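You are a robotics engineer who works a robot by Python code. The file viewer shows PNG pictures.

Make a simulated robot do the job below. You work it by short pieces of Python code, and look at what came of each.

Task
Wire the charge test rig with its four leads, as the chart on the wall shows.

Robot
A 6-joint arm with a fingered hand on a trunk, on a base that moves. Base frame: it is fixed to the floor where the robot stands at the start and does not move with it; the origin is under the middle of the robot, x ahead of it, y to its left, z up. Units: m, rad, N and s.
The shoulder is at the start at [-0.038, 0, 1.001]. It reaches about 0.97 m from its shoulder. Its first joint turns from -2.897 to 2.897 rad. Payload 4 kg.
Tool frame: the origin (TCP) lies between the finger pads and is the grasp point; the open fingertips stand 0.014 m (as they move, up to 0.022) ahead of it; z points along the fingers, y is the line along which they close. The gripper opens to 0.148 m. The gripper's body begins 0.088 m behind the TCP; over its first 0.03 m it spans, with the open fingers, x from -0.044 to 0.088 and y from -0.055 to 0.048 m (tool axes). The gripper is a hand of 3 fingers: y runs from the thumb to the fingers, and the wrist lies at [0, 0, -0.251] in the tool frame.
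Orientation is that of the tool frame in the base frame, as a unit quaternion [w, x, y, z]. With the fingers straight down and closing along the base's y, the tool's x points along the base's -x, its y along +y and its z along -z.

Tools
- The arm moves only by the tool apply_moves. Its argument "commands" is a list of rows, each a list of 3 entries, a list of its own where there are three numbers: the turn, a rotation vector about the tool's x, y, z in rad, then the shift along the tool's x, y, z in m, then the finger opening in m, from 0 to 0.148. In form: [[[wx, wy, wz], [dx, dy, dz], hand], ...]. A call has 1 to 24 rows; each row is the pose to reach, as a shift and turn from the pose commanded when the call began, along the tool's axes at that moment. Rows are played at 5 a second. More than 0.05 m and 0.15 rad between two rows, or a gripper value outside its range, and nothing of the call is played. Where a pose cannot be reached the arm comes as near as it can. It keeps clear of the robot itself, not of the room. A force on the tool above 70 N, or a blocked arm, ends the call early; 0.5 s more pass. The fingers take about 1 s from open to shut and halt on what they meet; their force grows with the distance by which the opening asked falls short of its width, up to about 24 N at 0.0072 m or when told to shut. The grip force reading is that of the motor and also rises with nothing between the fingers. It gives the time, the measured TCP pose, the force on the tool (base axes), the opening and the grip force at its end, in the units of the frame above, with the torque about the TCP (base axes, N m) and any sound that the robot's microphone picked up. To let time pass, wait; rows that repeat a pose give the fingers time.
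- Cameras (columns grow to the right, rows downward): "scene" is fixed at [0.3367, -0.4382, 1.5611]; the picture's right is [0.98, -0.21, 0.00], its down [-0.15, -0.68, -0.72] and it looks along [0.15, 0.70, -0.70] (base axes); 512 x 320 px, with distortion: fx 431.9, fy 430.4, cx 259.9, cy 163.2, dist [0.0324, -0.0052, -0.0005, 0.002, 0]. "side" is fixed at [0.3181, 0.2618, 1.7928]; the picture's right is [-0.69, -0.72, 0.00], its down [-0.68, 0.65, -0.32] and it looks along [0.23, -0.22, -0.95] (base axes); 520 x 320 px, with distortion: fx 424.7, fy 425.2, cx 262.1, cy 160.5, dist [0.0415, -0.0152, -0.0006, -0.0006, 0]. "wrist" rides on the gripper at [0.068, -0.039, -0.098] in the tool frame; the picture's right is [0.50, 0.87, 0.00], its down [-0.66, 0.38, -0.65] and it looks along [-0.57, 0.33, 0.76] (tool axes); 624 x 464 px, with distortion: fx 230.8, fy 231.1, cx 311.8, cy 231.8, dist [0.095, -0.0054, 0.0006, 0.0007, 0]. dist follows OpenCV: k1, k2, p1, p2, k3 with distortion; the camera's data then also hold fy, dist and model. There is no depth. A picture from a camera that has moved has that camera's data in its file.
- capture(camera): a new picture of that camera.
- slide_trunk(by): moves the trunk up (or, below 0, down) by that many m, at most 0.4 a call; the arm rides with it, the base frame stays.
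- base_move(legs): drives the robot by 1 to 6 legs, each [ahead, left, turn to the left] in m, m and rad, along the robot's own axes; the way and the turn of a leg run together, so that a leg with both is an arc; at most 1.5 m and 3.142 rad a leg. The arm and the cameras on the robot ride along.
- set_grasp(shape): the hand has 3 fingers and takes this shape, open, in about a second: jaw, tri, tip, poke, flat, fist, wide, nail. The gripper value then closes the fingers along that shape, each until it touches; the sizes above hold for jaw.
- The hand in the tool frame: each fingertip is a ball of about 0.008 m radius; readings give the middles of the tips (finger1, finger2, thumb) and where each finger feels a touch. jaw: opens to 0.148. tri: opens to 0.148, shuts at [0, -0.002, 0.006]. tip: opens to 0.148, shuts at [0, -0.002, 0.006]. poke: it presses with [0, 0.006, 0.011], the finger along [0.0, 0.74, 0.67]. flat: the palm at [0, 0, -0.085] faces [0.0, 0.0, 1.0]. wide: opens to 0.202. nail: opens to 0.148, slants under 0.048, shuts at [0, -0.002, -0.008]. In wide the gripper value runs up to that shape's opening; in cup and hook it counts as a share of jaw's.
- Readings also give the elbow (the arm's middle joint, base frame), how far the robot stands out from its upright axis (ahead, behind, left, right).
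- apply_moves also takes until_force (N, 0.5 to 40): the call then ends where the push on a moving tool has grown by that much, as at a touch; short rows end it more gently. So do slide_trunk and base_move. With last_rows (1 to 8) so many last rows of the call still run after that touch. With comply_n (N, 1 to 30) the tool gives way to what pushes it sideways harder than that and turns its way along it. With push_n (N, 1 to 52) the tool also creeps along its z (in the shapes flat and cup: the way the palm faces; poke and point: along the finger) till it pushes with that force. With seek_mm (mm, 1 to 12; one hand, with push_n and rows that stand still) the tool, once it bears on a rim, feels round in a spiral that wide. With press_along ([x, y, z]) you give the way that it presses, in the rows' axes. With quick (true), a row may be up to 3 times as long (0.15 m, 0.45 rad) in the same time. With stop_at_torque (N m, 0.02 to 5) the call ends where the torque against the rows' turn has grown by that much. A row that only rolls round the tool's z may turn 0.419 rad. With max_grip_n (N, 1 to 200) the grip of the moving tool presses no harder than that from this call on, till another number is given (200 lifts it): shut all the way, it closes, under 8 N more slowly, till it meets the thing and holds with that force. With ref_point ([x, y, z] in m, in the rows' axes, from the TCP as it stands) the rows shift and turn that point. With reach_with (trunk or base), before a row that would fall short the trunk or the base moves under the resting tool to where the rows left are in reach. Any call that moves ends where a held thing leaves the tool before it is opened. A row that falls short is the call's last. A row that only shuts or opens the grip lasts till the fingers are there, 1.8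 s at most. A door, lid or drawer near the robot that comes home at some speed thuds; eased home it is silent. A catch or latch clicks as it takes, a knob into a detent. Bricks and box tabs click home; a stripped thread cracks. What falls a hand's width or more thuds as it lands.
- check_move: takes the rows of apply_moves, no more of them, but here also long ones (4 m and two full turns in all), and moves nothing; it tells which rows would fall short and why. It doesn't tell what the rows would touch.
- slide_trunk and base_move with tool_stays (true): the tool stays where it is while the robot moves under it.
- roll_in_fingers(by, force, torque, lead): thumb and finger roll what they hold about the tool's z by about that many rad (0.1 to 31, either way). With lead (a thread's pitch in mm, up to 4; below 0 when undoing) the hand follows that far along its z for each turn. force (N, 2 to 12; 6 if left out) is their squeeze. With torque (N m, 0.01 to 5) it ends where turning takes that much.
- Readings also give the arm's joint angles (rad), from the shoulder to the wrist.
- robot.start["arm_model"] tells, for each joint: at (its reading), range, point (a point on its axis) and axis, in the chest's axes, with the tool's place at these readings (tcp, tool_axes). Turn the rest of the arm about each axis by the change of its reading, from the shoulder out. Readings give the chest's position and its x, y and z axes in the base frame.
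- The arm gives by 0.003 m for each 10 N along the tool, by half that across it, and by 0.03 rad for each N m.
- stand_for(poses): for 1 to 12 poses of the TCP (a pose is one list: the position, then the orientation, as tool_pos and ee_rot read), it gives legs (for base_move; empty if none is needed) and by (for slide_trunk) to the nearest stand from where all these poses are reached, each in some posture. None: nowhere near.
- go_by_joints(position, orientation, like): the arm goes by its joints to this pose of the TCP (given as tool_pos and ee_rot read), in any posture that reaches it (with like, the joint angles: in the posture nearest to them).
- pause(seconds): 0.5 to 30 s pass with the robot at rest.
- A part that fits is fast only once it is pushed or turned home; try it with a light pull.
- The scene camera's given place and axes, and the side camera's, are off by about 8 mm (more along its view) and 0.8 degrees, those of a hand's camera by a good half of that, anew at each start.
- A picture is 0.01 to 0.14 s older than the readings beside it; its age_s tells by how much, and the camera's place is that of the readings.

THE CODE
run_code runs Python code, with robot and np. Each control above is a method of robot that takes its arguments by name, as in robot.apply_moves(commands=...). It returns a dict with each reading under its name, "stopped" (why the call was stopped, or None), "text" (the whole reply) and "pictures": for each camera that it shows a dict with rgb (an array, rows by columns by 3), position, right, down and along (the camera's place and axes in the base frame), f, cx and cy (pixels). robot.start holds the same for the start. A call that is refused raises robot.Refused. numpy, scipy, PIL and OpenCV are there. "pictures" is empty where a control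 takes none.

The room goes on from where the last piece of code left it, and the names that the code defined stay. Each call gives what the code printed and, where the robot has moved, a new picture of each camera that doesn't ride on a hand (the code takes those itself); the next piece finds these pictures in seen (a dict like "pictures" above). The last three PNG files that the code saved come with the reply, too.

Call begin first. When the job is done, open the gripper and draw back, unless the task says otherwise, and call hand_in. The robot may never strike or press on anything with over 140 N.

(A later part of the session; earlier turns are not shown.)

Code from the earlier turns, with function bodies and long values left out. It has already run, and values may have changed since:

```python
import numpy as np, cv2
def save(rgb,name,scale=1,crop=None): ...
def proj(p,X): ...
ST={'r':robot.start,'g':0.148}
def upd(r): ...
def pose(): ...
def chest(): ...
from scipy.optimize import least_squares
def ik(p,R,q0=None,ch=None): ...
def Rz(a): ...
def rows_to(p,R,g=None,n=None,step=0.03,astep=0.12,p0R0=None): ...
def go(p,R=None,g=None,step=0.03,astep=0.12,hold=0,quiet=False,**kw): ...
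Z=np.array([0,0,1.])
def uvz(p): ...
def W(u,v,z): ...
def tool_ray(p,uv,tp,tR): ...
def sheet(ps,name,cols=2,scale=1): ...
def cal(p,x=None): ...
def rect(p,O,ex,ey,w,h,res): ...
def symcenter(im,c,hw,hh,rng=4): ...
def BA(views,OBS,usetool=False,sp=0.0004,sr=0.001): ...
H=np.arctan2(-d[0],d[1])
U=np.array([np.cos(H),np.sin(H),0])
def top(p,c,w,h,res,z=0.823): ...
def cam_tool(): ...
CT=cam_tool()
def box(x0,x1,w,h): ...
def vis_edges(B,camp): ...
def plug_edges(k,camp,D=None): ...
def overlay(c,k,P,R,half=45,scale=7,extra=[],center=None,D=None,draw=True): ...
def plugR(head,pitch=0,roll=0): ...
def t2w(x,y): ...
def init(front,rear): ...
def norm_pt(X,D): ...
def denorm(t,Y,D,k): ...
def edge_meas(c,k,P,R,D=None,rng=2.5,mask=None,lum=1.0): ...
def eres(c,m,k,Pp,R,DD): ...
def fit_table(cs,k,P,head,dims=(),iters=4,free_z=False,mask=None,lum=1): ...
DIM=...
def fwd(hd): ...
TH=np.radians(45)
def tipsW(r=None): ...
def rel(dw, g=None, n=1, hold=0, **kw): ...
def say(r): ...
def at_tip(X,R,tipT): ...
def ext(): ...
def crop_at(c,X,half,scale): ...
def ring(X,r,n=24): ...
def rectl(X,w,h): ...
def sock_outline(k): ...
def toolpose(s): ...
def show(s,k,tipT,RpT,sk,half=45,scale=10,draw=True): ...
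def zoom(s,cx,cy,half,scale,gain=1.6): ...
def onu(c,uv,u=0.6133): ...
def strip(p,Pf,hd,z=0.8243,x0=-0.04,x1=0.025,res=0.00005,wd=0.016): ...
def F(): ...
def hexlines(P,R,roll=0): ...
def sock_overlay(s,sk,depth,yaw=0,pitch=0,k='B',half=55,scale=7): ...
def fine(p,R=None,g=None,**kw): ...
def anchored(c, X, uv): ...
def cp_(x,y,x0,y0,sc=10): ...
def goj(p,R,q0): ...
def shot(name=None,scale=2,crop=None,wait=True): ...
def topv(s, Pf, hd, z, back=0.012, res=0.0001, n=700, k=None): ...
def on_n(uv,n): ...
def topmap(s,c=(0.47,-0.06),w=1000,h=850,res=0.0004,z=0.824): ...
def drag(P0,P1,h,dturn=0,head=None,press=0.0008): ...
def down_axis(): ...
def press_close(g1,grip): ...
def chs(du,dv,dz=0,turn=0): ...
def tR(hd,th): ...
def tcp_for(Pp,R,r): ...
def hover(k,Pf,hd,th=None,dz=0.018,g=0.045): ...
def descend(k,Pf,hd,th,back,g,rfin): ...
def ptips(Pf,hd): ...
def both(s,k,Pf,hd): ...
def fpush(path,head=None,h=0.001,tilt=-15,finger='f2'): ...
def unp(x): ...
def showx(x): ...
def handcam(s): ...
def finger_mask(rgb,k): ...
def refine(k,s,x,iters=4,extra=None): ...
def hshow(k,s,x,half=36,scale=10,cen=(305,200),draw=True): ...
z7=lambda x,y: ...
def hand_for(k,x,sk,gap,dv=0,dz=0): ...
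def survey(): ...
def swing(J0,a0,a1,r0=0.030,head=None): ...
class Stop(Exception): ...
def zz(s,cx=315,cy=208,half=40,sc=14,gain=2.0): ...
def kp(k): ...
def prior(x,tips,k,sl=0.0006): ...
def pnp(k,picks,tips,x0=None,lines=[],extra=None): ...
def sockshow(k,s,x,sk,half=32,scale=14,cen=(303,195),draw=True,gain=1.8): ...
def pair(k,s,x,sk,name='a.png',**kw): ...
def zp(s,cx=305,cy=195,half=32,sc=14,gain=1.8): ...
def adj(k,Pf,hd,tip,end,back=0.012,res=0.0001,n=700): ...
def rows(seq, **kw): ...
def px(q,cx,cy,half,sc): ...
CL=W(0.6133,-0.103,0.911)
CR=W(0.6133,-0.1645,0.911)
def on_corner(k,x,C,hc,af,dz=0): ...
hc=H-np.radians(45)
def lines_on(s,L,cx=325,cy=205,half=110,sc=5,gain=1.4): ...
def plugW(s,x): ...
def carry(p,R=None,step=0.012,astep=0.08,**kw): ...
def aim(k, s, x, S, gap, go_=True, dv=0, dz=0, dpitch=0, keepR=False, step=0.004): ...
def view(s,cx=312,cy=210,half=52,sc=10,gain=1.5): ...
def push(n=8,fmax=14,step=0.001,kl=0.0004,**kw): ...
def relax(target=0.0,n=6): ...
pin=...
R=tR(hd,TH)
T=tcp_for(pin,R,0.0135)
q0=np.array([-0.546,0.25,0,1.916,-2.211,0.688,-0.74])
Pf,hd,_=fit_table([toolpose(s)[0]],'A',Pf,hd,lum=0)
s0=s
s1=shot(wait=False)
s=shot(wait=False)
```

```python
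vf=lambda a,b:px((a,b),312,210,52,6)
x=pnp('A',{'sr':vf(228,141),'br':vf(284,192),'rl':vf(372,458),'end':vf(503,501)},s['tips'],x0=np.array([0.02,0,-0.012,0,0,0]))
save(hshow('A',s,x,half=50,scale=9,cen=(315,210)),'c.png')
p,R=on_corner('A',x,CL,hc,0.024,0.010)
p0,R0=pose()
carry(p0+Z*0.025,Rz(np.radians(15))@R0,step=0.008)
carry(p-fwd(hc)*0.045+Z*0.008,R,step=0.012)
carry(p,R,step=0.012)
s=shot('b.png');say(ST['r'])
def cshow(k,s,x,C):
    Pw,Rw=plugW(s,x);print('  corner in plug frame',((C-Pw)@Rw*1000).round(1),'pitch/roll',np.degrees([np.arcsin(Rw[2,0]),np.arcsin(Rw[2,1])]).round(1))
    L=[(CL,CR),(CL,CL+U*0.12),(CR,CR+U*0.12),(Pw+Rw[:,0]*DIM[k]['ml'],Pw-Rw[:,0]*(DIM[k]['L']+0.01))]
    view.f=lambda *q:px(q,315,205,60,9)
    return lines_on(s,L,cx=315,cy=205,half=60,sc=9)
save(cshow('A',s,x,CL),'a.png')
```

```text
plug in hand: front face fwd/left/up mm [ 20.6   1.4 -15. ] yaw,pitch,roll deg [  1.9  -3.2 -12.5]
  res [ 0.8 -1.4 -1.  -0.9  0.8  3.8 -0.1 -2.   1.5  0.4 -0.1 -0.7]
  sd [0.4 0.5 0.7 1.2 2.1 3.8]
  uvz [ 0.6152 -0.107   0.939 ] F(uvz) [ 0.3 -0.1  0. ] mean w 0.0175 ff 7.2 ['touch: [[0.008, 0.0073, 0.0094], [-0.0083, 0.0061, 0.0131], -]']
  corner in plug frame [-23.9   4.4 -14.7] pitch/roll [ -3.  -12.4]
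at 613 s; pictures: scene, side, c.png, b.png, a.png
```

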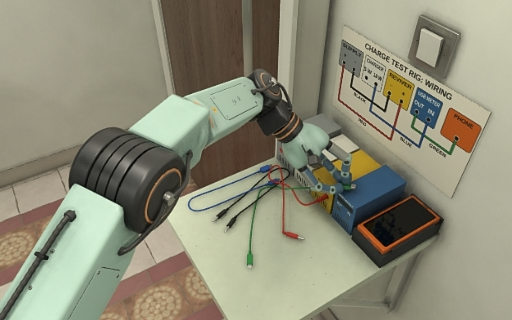

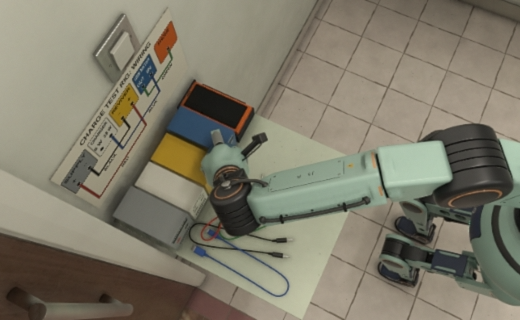

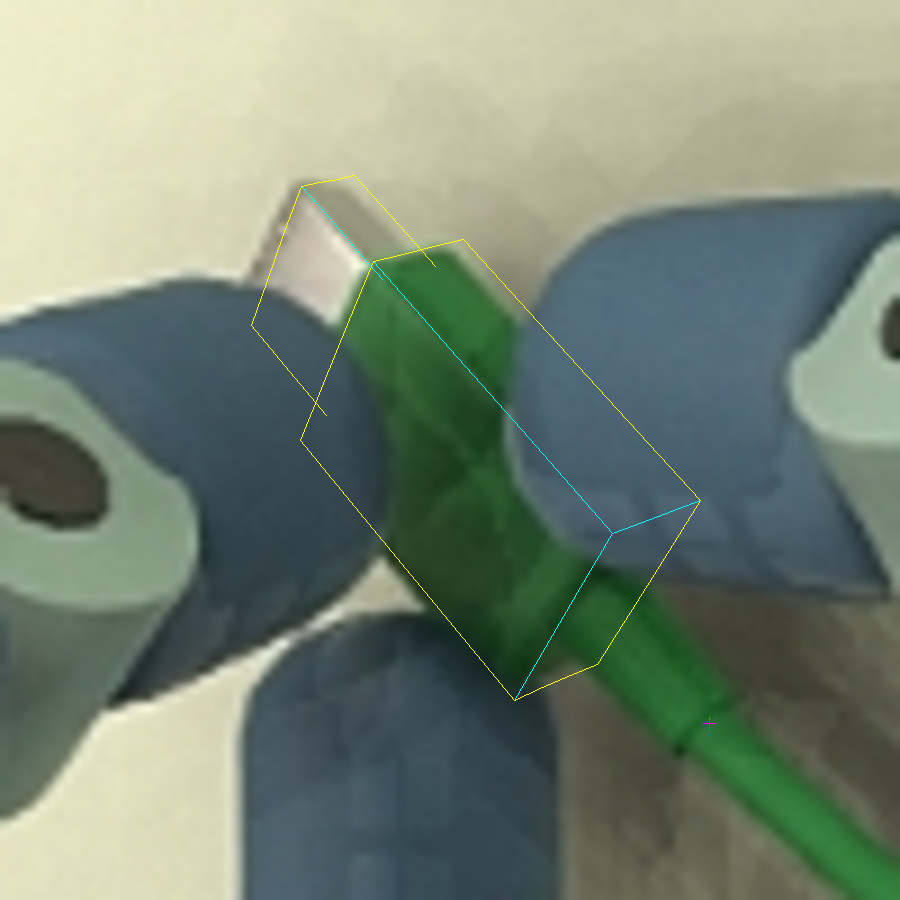

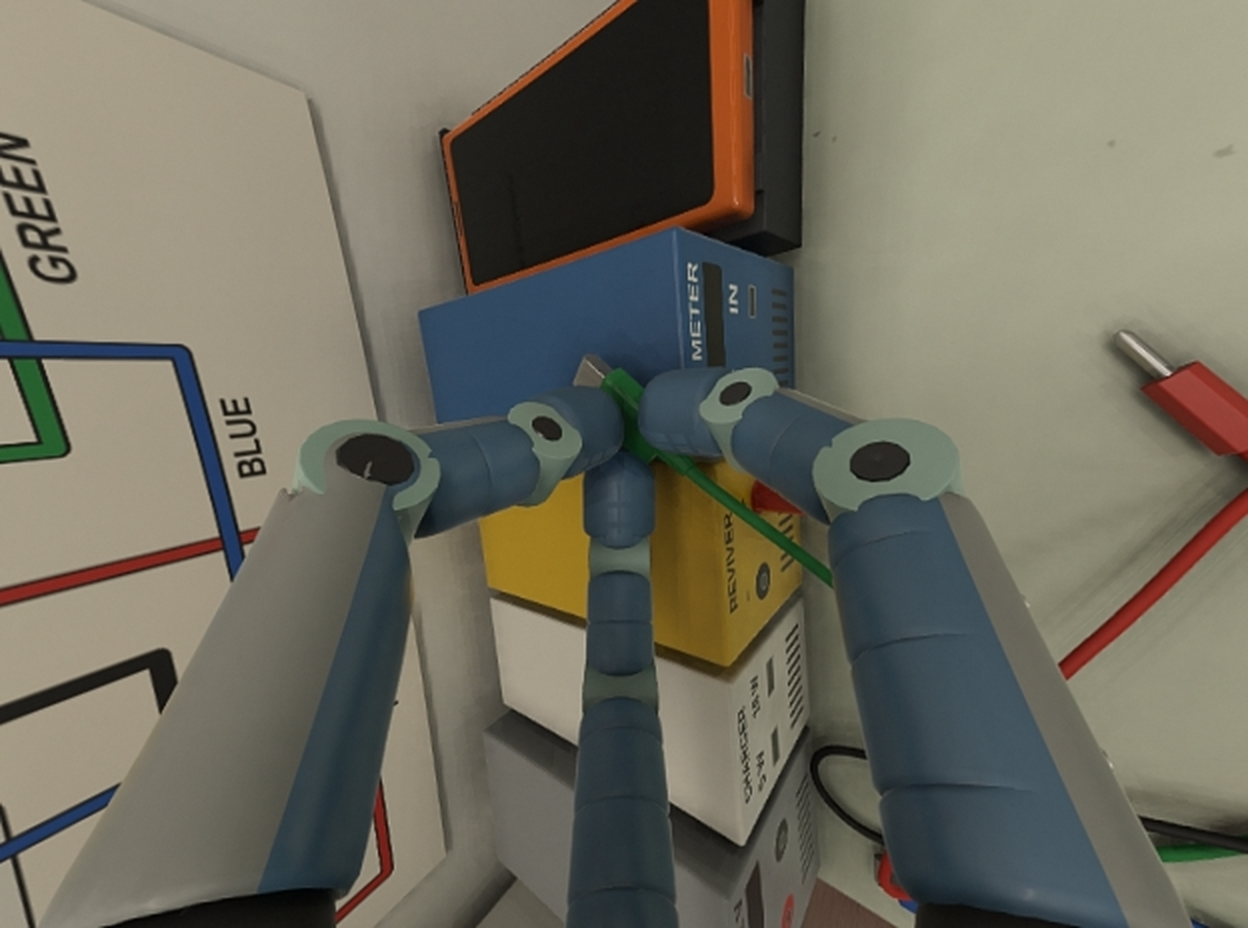

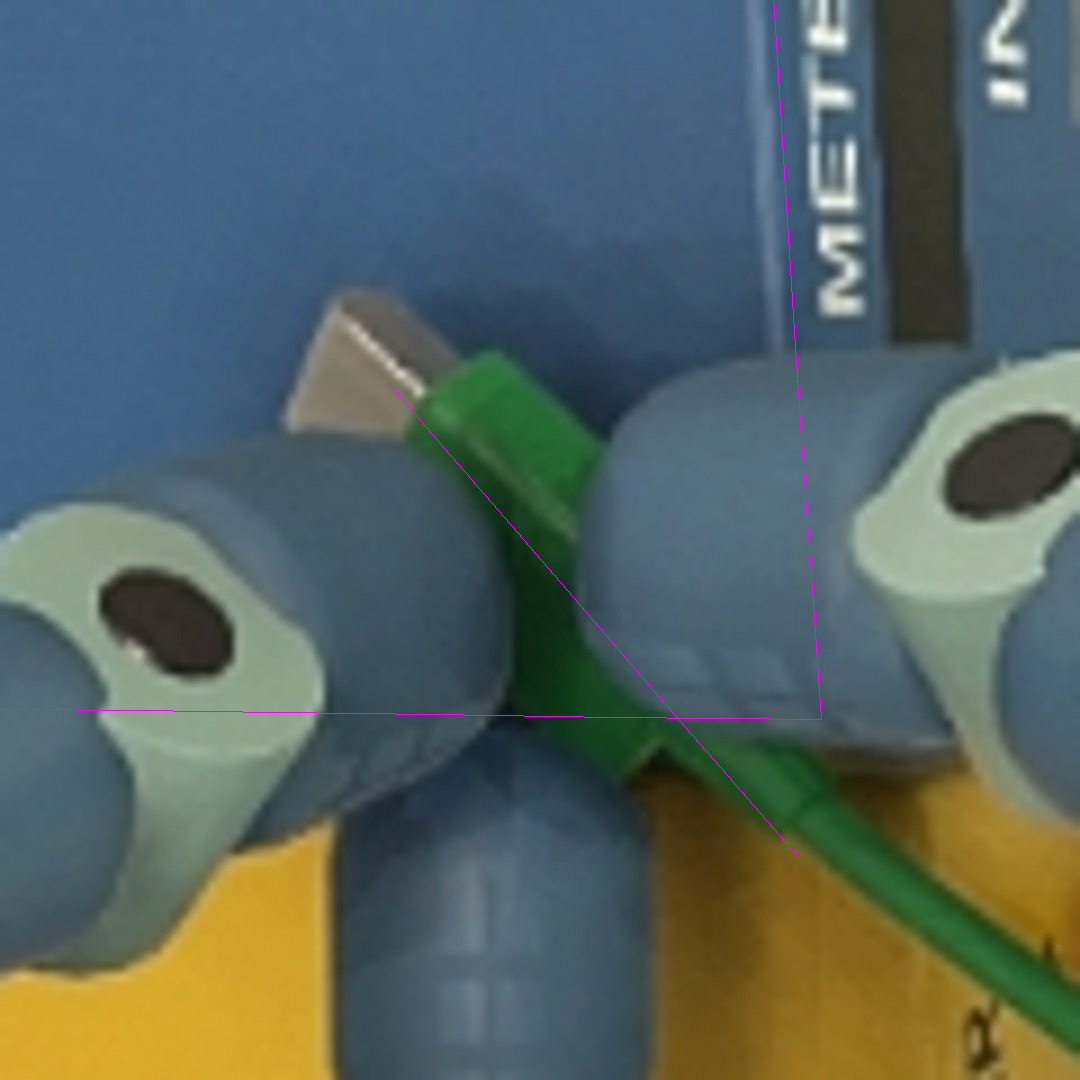

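```python
E=ext()
sheet([crop_at(E[0],W(0.55,-0.02,0.85),75,6),crop_at(E[1],W(0.55,-0.02,0.85),75,6)],'a.png')
x=pnp('A',{'sr':view.f(338,305),'br':view.f(428,398),'end':view.f(810,812)},s['tips'],x0=x,lines=[('br',  'rl', view.f(575,540))][:0])
```

```text
crop origin 210 121 scale 6
crop origin 154 130 scale 6
  plug in hand: front face fwd/left/up mm [ 22.2   0.4 -12.8] yaw,pitch,roll deg [  2.6   4.4 -21.6]
  res [ 0.1  0.5 -0.6 -1.3  0.7  0.5  0.9  0.5  0.2 -1.3]
  sd [0.4 0.7 1.  1.6 2.6 6.9]
at 613 s; pictures: a.png
```

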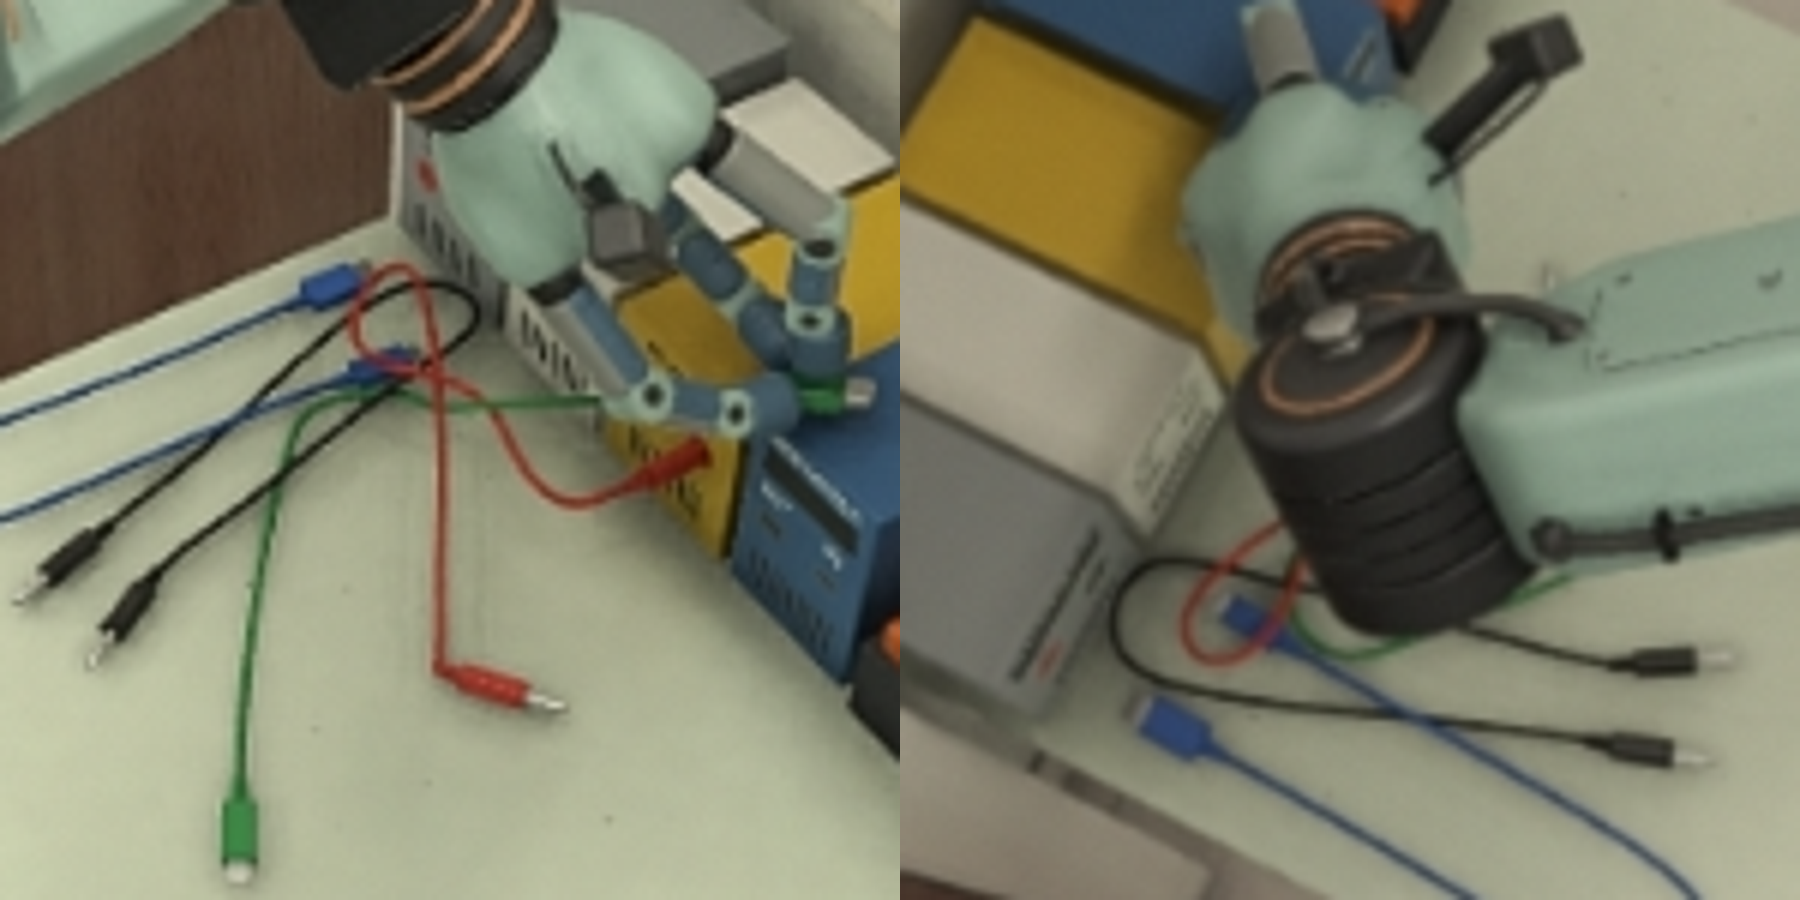

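```python
def to_corner(k,s,x,C,hc,af,dz):
    Pw,Rw=plugW(s,x);f=fwd(hc);l=np.cross(Z,f)
    d=(C+f*(af-0.018)+Z*(DIM[k]['h']/2+dz))-(Pw-Rw[:,0]*0.018);print('  to corner mm',np.round([d@f*1e3,d@l*1e3,d[2]*1e3],1));return d
f=fwd(hc);l=np.cross(Z,f)
d=to_corner('A',s,x,CL,hc,0.024,0.002)
rows([(d*[.5,.5,0],0.012),(d*[1,1,.4],0.012),(d*[1,1,.8],0.012),(d,0.012),(d,0.012),(d,0.012)])
for i in range(4):
    if F()[2]>0.9: break
    rel(-Z*0.001,hold=2)
s1=shot(wait=False)
rows([(Z*0,0.019)]*3)
s=shot(wait=False)
Pc=CL+f*0.024+Z*0.0038;ptips(Pc,hc)
sheet([view(s1,sc=8),view(s,sc=8)],'a.png')
```

```text
to corner mm [-2.3  2.3 -8.9]
  uvz [ 0.6159 -0.1013  0.9314] F(uvz) [-0.8  0.8  1.1] mean w 0.0174 ff 7.6 ['touch: [[0.0083, 0.0066, 0.0078], [-0.0082, 0.0074, 0.0112], -]']
   tips [[13.2, 3.1, 4.2], [-12.3, 3.2, 3.2], [0.8, -10.0, 2.4]]
  uvz [ 0.6152 -0.1021  0.9296] F(uvz) [-0.6  0.4  1.6] mean w 0.0187 ff 0.1 []
   tips [[15.6, 9.1, 5.7], [-15.7, 10.4, 7.3], [-0.1, -16.9, 6.1]]
  tips in plug frame mm [[-26.1, -13.5, 99.1], [-25.0, 17.8, 97.1], [-7.0, 1.6, 117.3]]
at 616 s; pictures: scene, side, a.png
```

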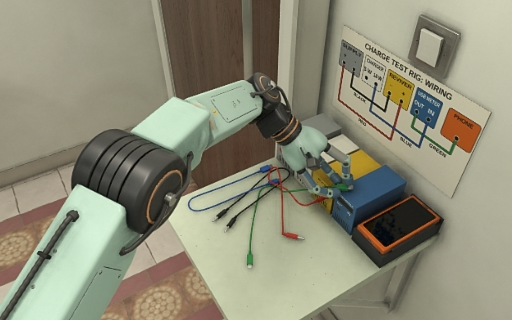

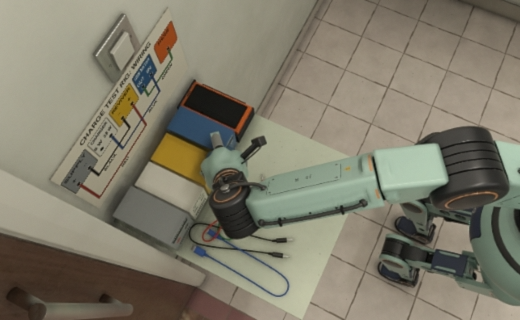

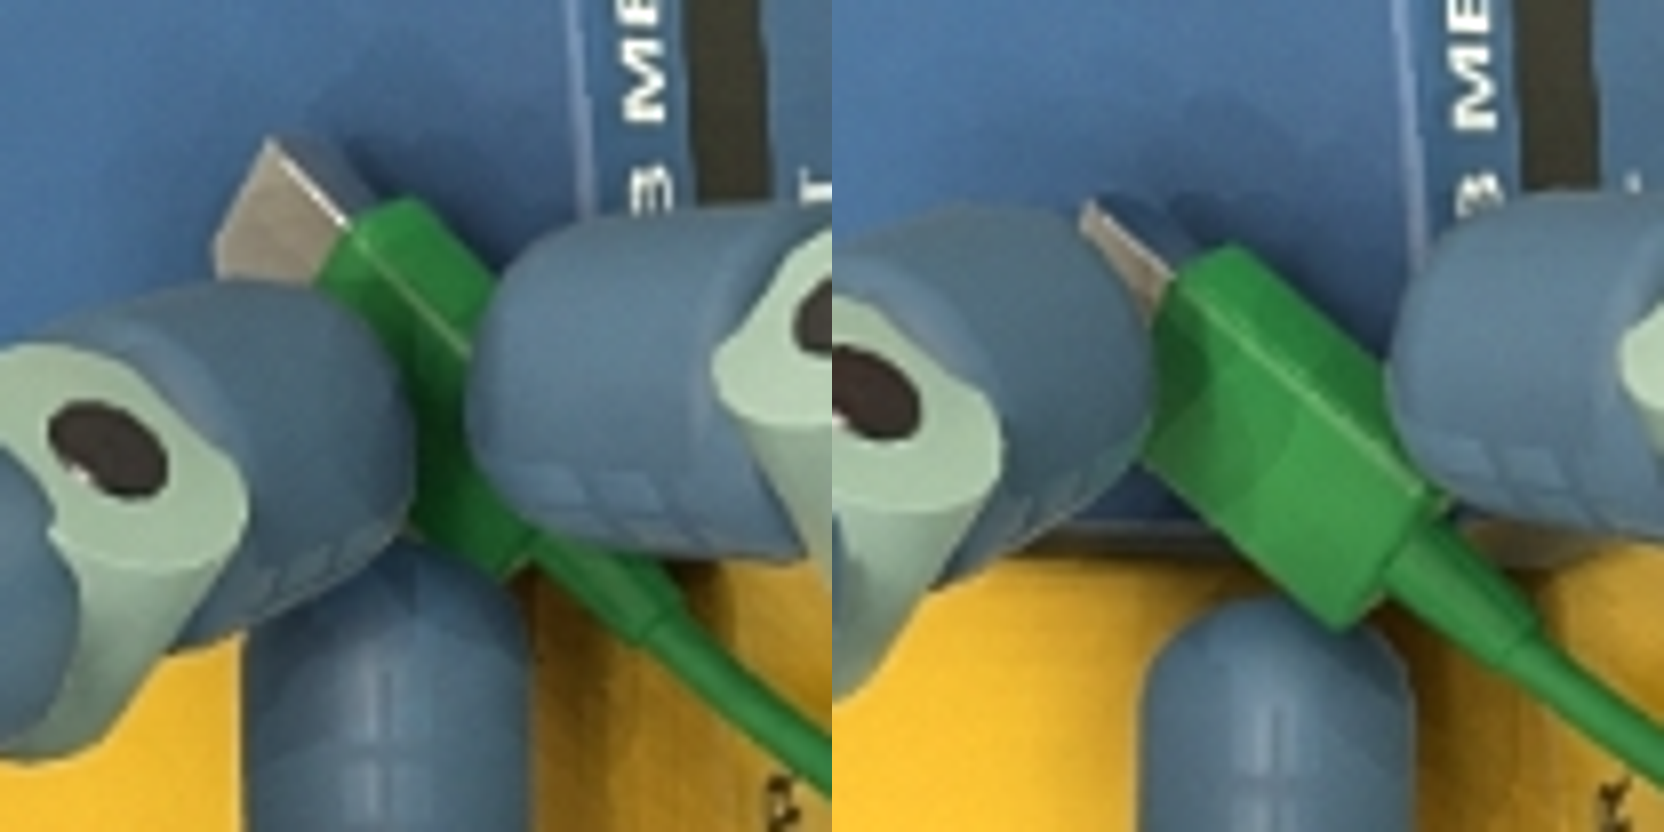

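```python
vf=lambda a,b:px((a-832,b),312,210,52,8)
def pnpfree(k,picks,s,x0):
    # pose from picks, with the plug's underside resting on the corner as the only prior
    K=kp(k);X=np.array([K[n] for n in picks]);uv=np.array(list(picks.values()))
    def f_(x):
        P_,R_=unp(x);Pw,Rw=plugW(s,x)
        return np.r_[((proj(CT,X@R_.T+P_)-uv)/0.6).ravel(),((Pw-Rw[:,0]*0.018)[2]-0.911-DIM[k]['h']/2)/0.001,x[5]/0.15]
    r=least_squares(f_,x0,x_scale=[.001]*3+[.02]*3);showx(r.x);print(r.fun.round(1));return r.x
x=pnpfree('A',{'sr':vf(1092,205),'br':vf(1180,274),'brb':vf(1232,245),'rl':vf(1335,628),'end':vf(1520,648)},s,x)
Pw,Rw=plugW(s,x);print('tips in plug frame',((tipsW()-Pw)@Rw*1000).round(1).tolist(),'corner',((CL-Pw)@Rw*1000).round(1))
sheet([topv(s,Pc,hc,0.915,k='A'),hshow('A',s,x,half=50,scale=7,cen=(315,210))],'a.png')
```

```text
plug in hand: front face fwd/left/up mm [ 21.1   3.1 -11.9] yaw,pitch,roll deg [ 2.2 11.  -7.7]
[-0.6 -0.4  0.  -0.2  0.6  0.2  0.2  1.  -0.3 -0.5 -0.4 -0.9]
tips in plug frame [[-23.9, -17.5, 3.6], [-22.9, 13.8, 5.6], [-1.6, -4.6, 19.7]] corner [-23.3  -3.   -2.9]
at 616 s; pictures: a.png
```

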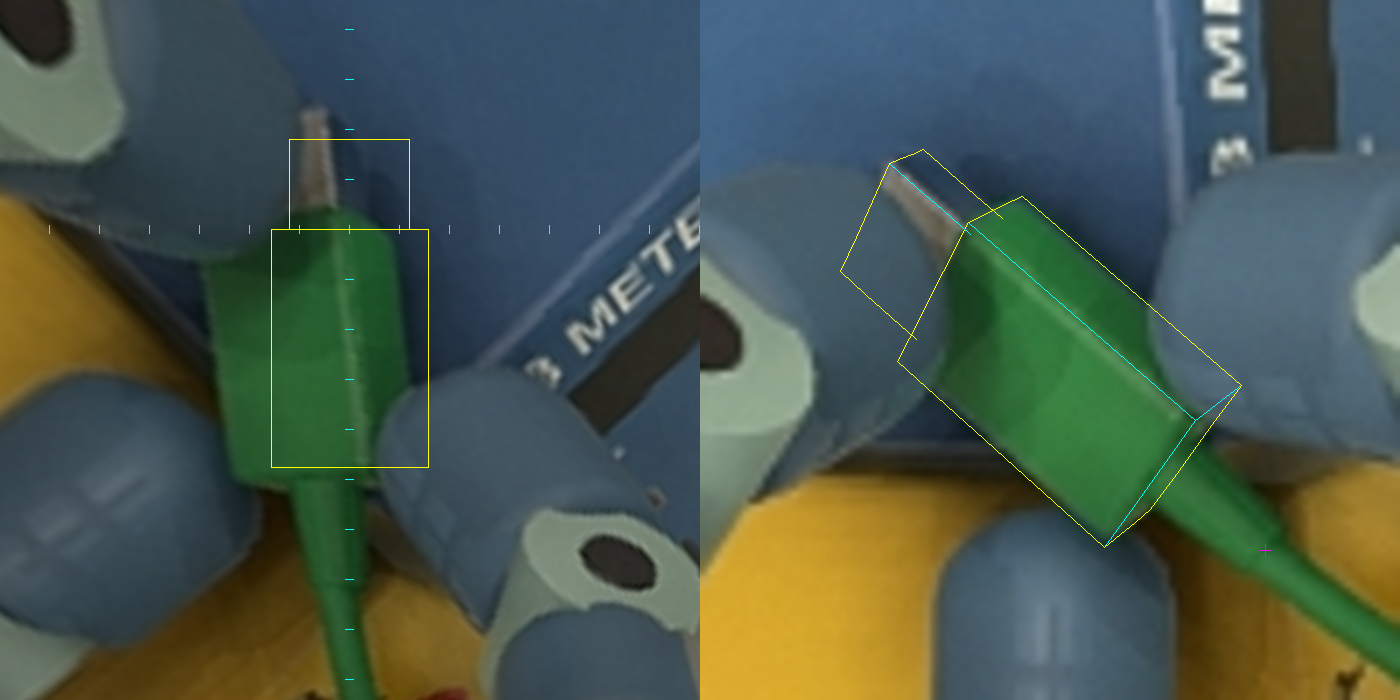

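```python
d=f*0.0045-Z*0.0033
rows([(d*0.3,0.023),(d*0.8,0.023),(d,0.023),(d,0.023)])
s0=shot(wait=False)
rows([(Z*0,0.010)]*2,max_grip_n=9)
s1=shot(wait=False)
rows([(Z*0.004,0.010),(Z*0.008,0.010)])
s=shot(wait=False)
sheet([view(s0,sc=8),view(s,sc=8)],'a.png')
```

```text
uvz [ 0.6197 -0.1061  0.9269] F(uvz) [-0.1 -0.2  0.2]  w 0.0228 ff 0.1 []
   tips [[17.4, 9.0, 6.0], [-17.5, 9.4, 6.9], [-0.6, -19.0, 6.2]]
  uvz [ 0.6188 -0.1049  0.9288] F(uvz) [-0.7  0.4 -0.1] mean w 0.0169 ff 9.0 ['touch: [[0.0091, 0.007, 0.0056], [-0.0079, 0.0051, 0.0056], [-0.0003, -0.0041, 0.0063]]']
   tips [[12.9, 6.4, 4.4], [-13.8, 5.4, 4.2], [-0.1, -9.4, 2.6]]
  uvz [ 0.6185 -0.1066  0.9353] F(uvz) [ 0.2 -0.2 -0.1]  w 0.0169 ff 8.9 ['touch: [[0.008, 0.0069, 0.0034], [-0.008, 0.0052, 0.0055], [0.0007, -0.0039, 0.0068]]']
   tips [[13.9, 5.3, 4.2], [-14.1, 4.8, 4.6], [-0.1, -9.4, 2.6]]
at 619 s; pictures: scene, side, a.png
```

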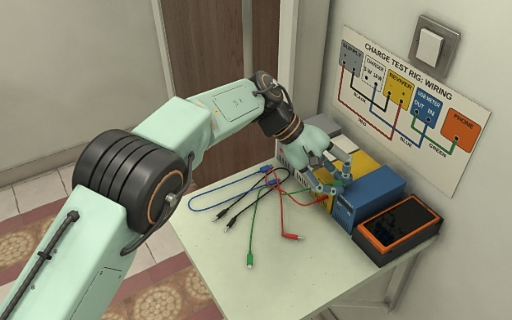

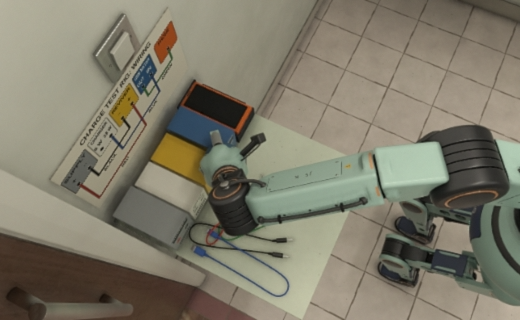

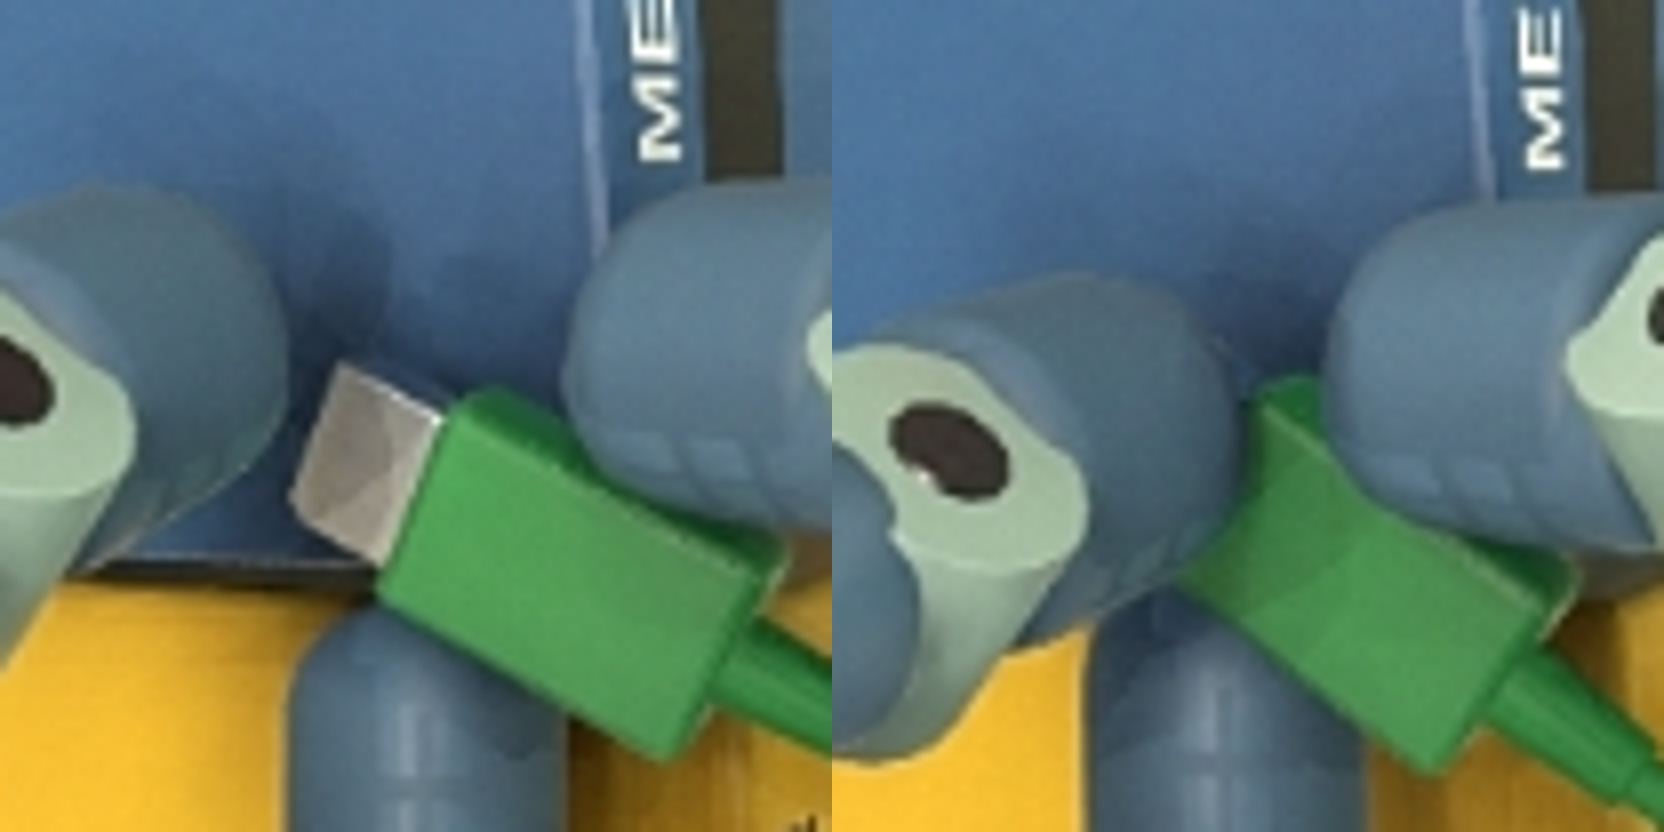

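```python
p0,R0=pose()
carry(p0-f*0.04,step=0.015)
carry(W(0.50,-0.17,0.90),step=0.02)
carry(W(0.38,-0.23,0.875),step=0.02)
s=shot('b.png');say(ST['r'])
E=ext()
sheet([crop_at(E[0],W(0.50,-0.06,0.84),90,5),crop_at(E[1],W(0.50,-0.06,0.84),90,5)],'a.png')
```

```text
uvz [ 0.3796 -0.2289  0.8761] F(uvz) [ 0.4 -0.2 -0.3] mean w 0.0167 ff 9.4 ['touch: [[0.008, 0.0065, 0.0042], [-0.008, 0.0058, 0.0047], [-0.0007, -0.0039, 0.006]]']
crop origin 186 130 scale 5
crop origin 167 110 scale 5
at 625 s; pictures: scene, side, b.png, a.png
```

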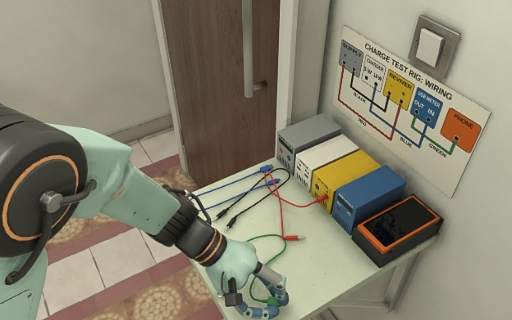

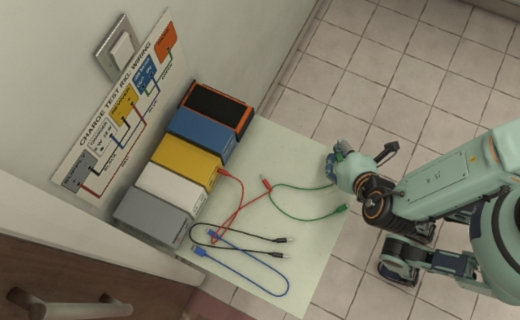

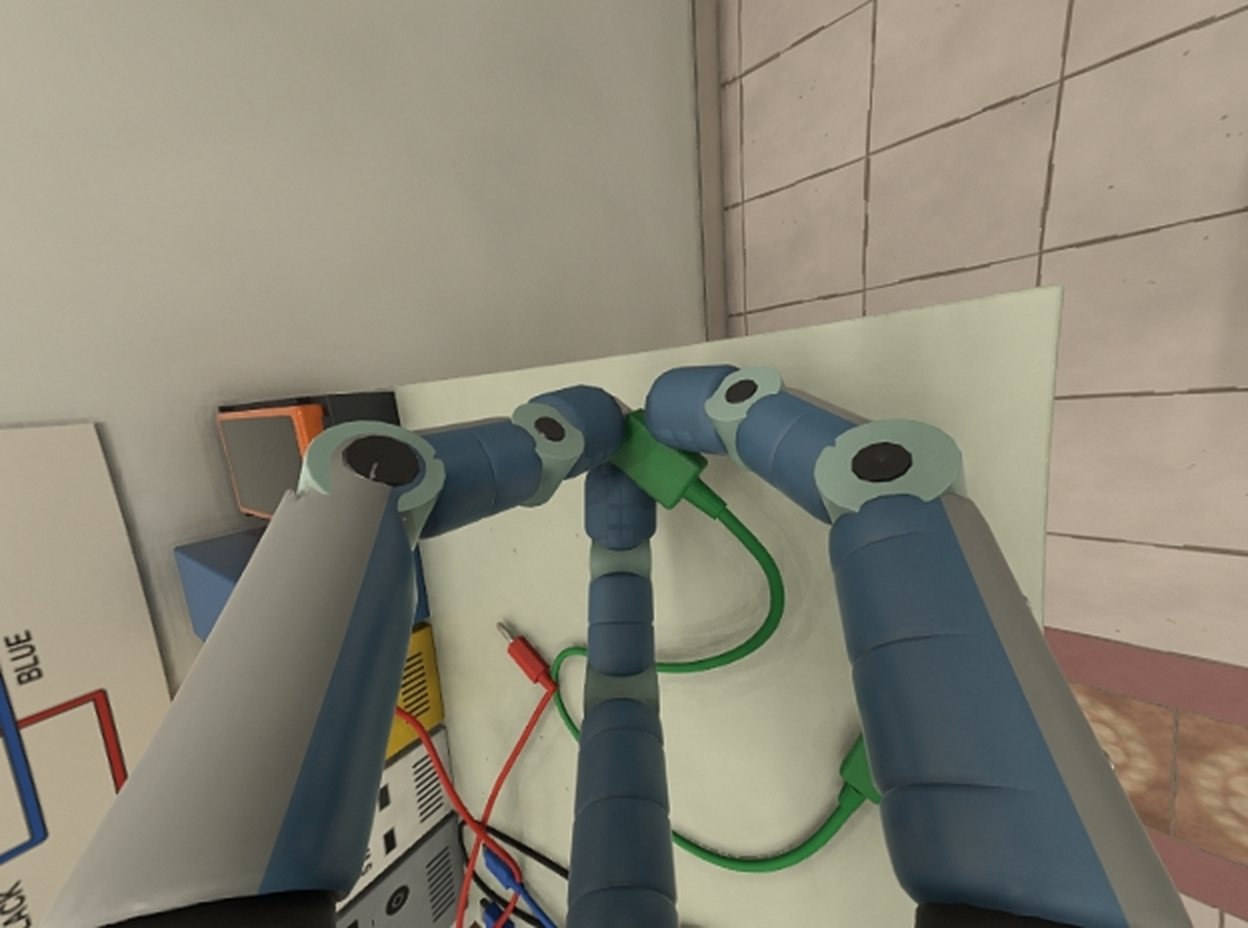

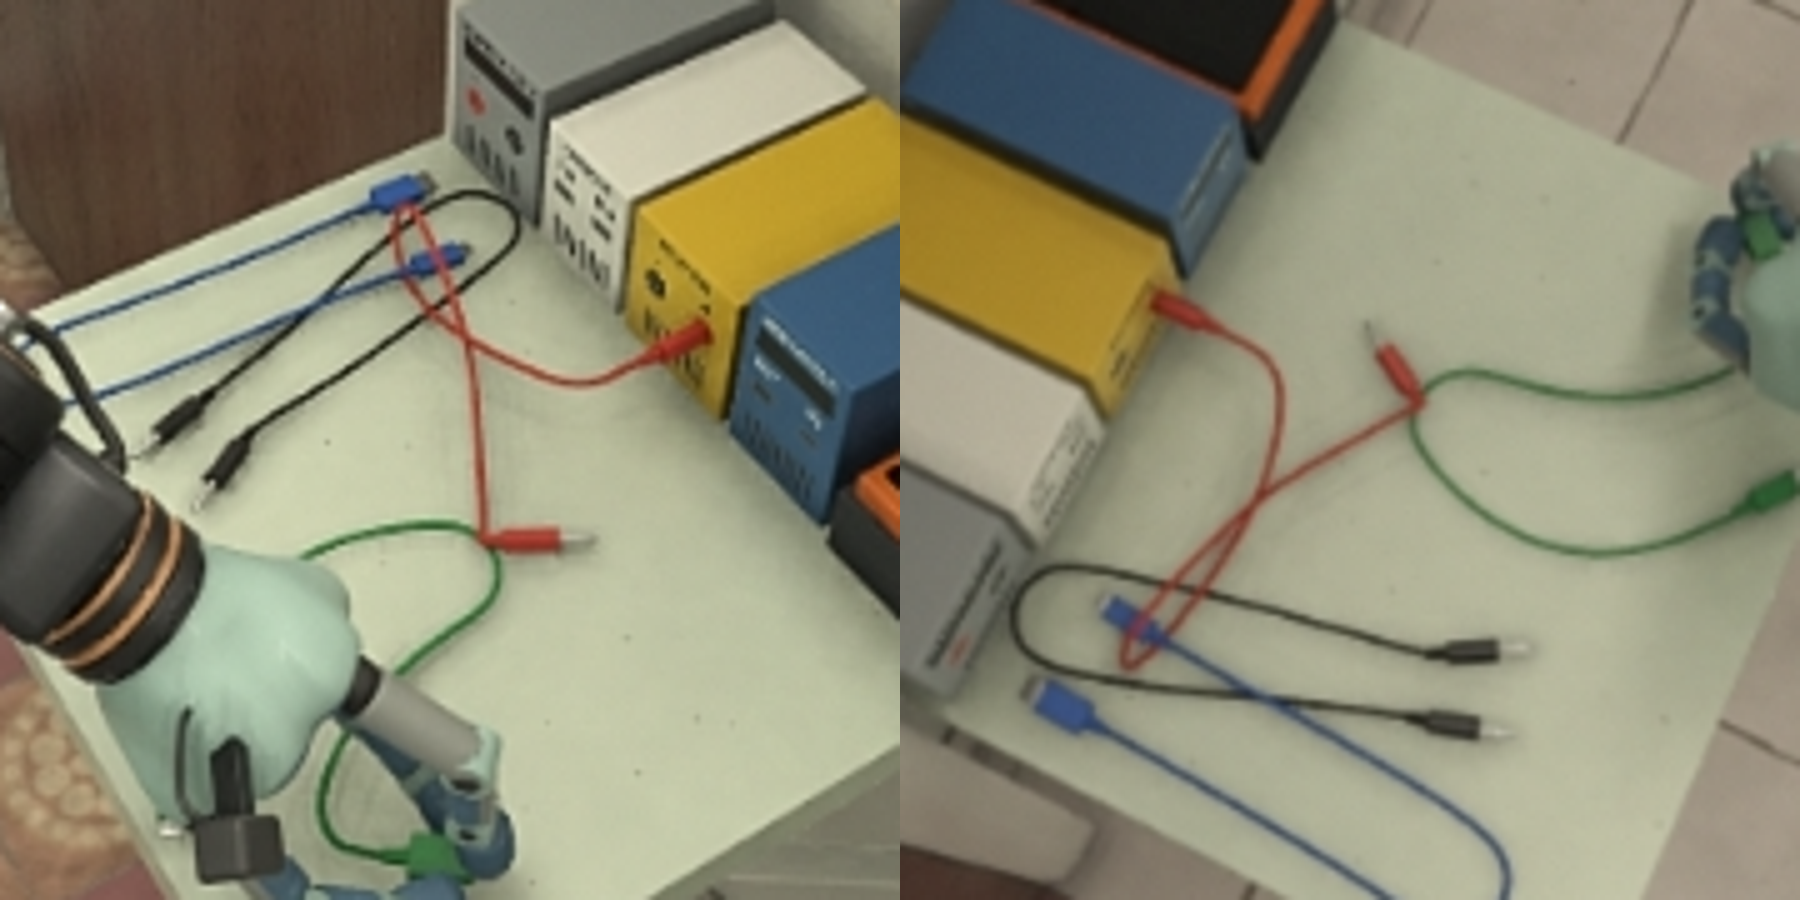

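```python
save(view(s,cx=325,cy=222,half=50,sc=10),'a.png')
q=np.array(ST['r']['joint angles']);p0,R0=pose()
for t in np.linspace(0,1,10):
    pp=p0+(W(0.59,-0.19,0.945)-p0)*t;RR=tR(hc+np.radians(90)*t,TH);q,e=ik(pp,RR,q);print(round(t,2),q.round(2),round(e,4))
```

```text
0.0 [-0.56  0.27  0.    2.22 -1.36  0.89 -0.67] 0.0
0.11 [-0.52  0.24  0.    2.23 -1.51  0.78 -0.73] 0.0
0.22 [-0.46  0.21  0.    2.24 -1.67  0.66 -0.79] 0.0
0.33 [-0.38  0.19  0.    2.23 -1.85  0.51 -0.82] 0.0
0.44 [-0.3   0.18  0.    2.2  -2.08  0.36 -0.79] 0.0
0.56 [-0.22  0.19  0.    2.14 -2.49  0.2  -0.57] 0.0
0.67 [-0.18  0.22  0.    2.04 -2.86  0.07 -0.36] 0.0168
0.78 [-0.07  0.26  0.    1.94 -1.54 -0.24 -1.87] 0.0
0.89 [-0.02  0.33  0.    1.8  -1.87 -0.42 -1.69] 0.0
1.0 [ 0.02  0.41  0.    1.62 -2.04 -0.61 -1.64] 0.0
at 625 s; pictures: a.png
```

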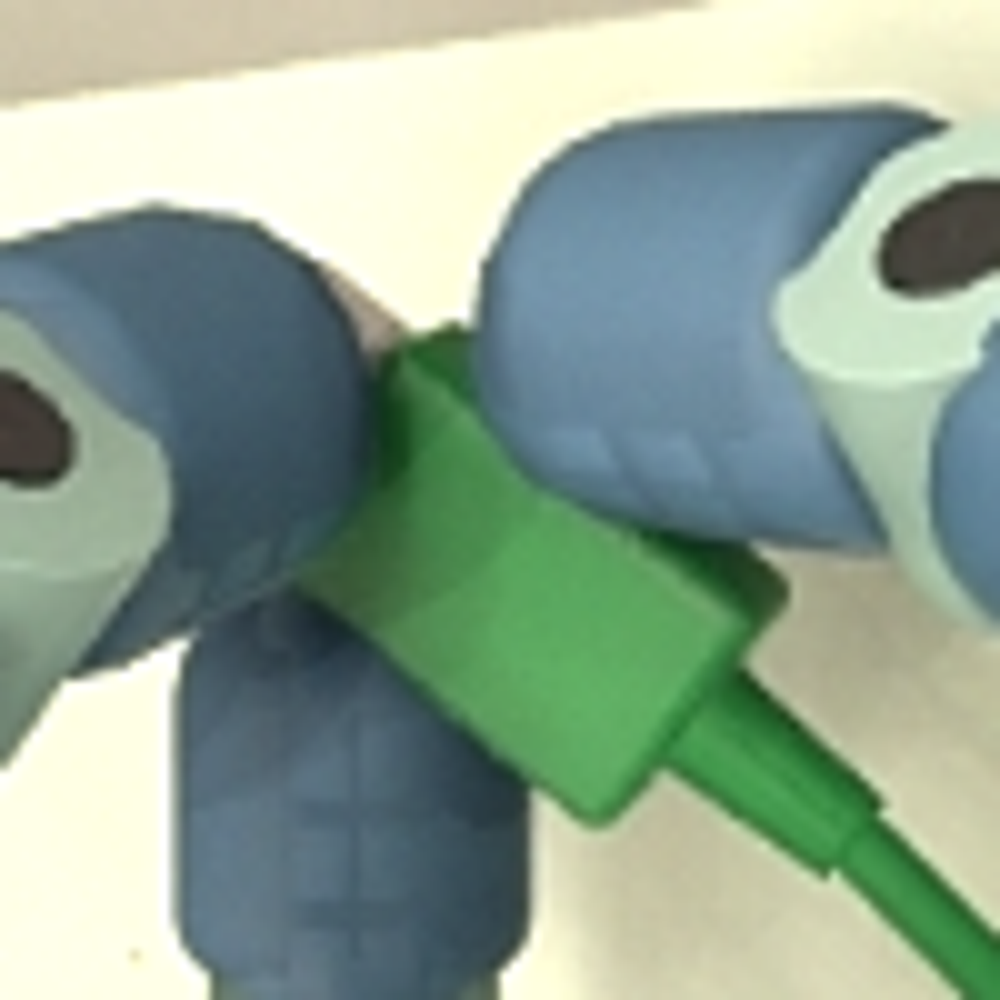

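```python
_kp=kp
def kp(k):
    K=_kp(k);D=DIM[k];e=.0004
    K['rr']=[-D['L']+e,-D['w']/2+e,D['h']/2-e];K['rrb']=[-D['L']+e,-D['w']/2+e,-D['h']/2+e];K['rlb']=[-D['L']+e,D['w']/2-e,-D['h']/2+e];return K
x=pnp('A',{'br':view.f(400,360),'brb':view.f(458,325),'rl':view.f(592,818),'rr':view.f(752,622),'end':view.f(858,840)},s['tips'],x0=np.array([0.008,0,-0.008,0,0,0]))
p,R=on_corner('A',x,CL,hc,0.0245,0.014)
carry(W(0.46,-0.16,0.91),step=0.02)
carry(p-f*0.04+Z*0.005,R,step=0.02)
carry(p+f*0.02,R,step=0.02)
carry(p,R,step=0.01)
s=shot('b.png');say(ST['r'])
save(cshow('A',s,x,CL),'a.png')
```

```text
plug in hand: front face fwd/left/up mm [ 8.   1.8 -7. ] yaw,pitch,roll deg [ 5.3 10.8  1.6]
  res [-0.5 -2.7 -0.5 -1.1  1.4  2.   0.3  0.9 -0.1 -0.2  2.7  1.   0.5  0.1]
  sd [0.3 0.5 0.8 1.2 2.  2.5]
  uvz [ 0.6244 -0.1147  0.9354] F(uvz) [-0.   0.2  0.1] mean w 0.0162 ff 8.8 ['touch: [[0.0077, 0.0052, 0.0039], [-0.0076, 0.0054, 0.0049], [-0.0001, -0.0036, 0.0074]]']
  corner in plug frame [-27.3  -0.3 -13.1] pitch/roll [11.   1.4]
at 632 s; pictures: scene, side, b.png, a.png
```

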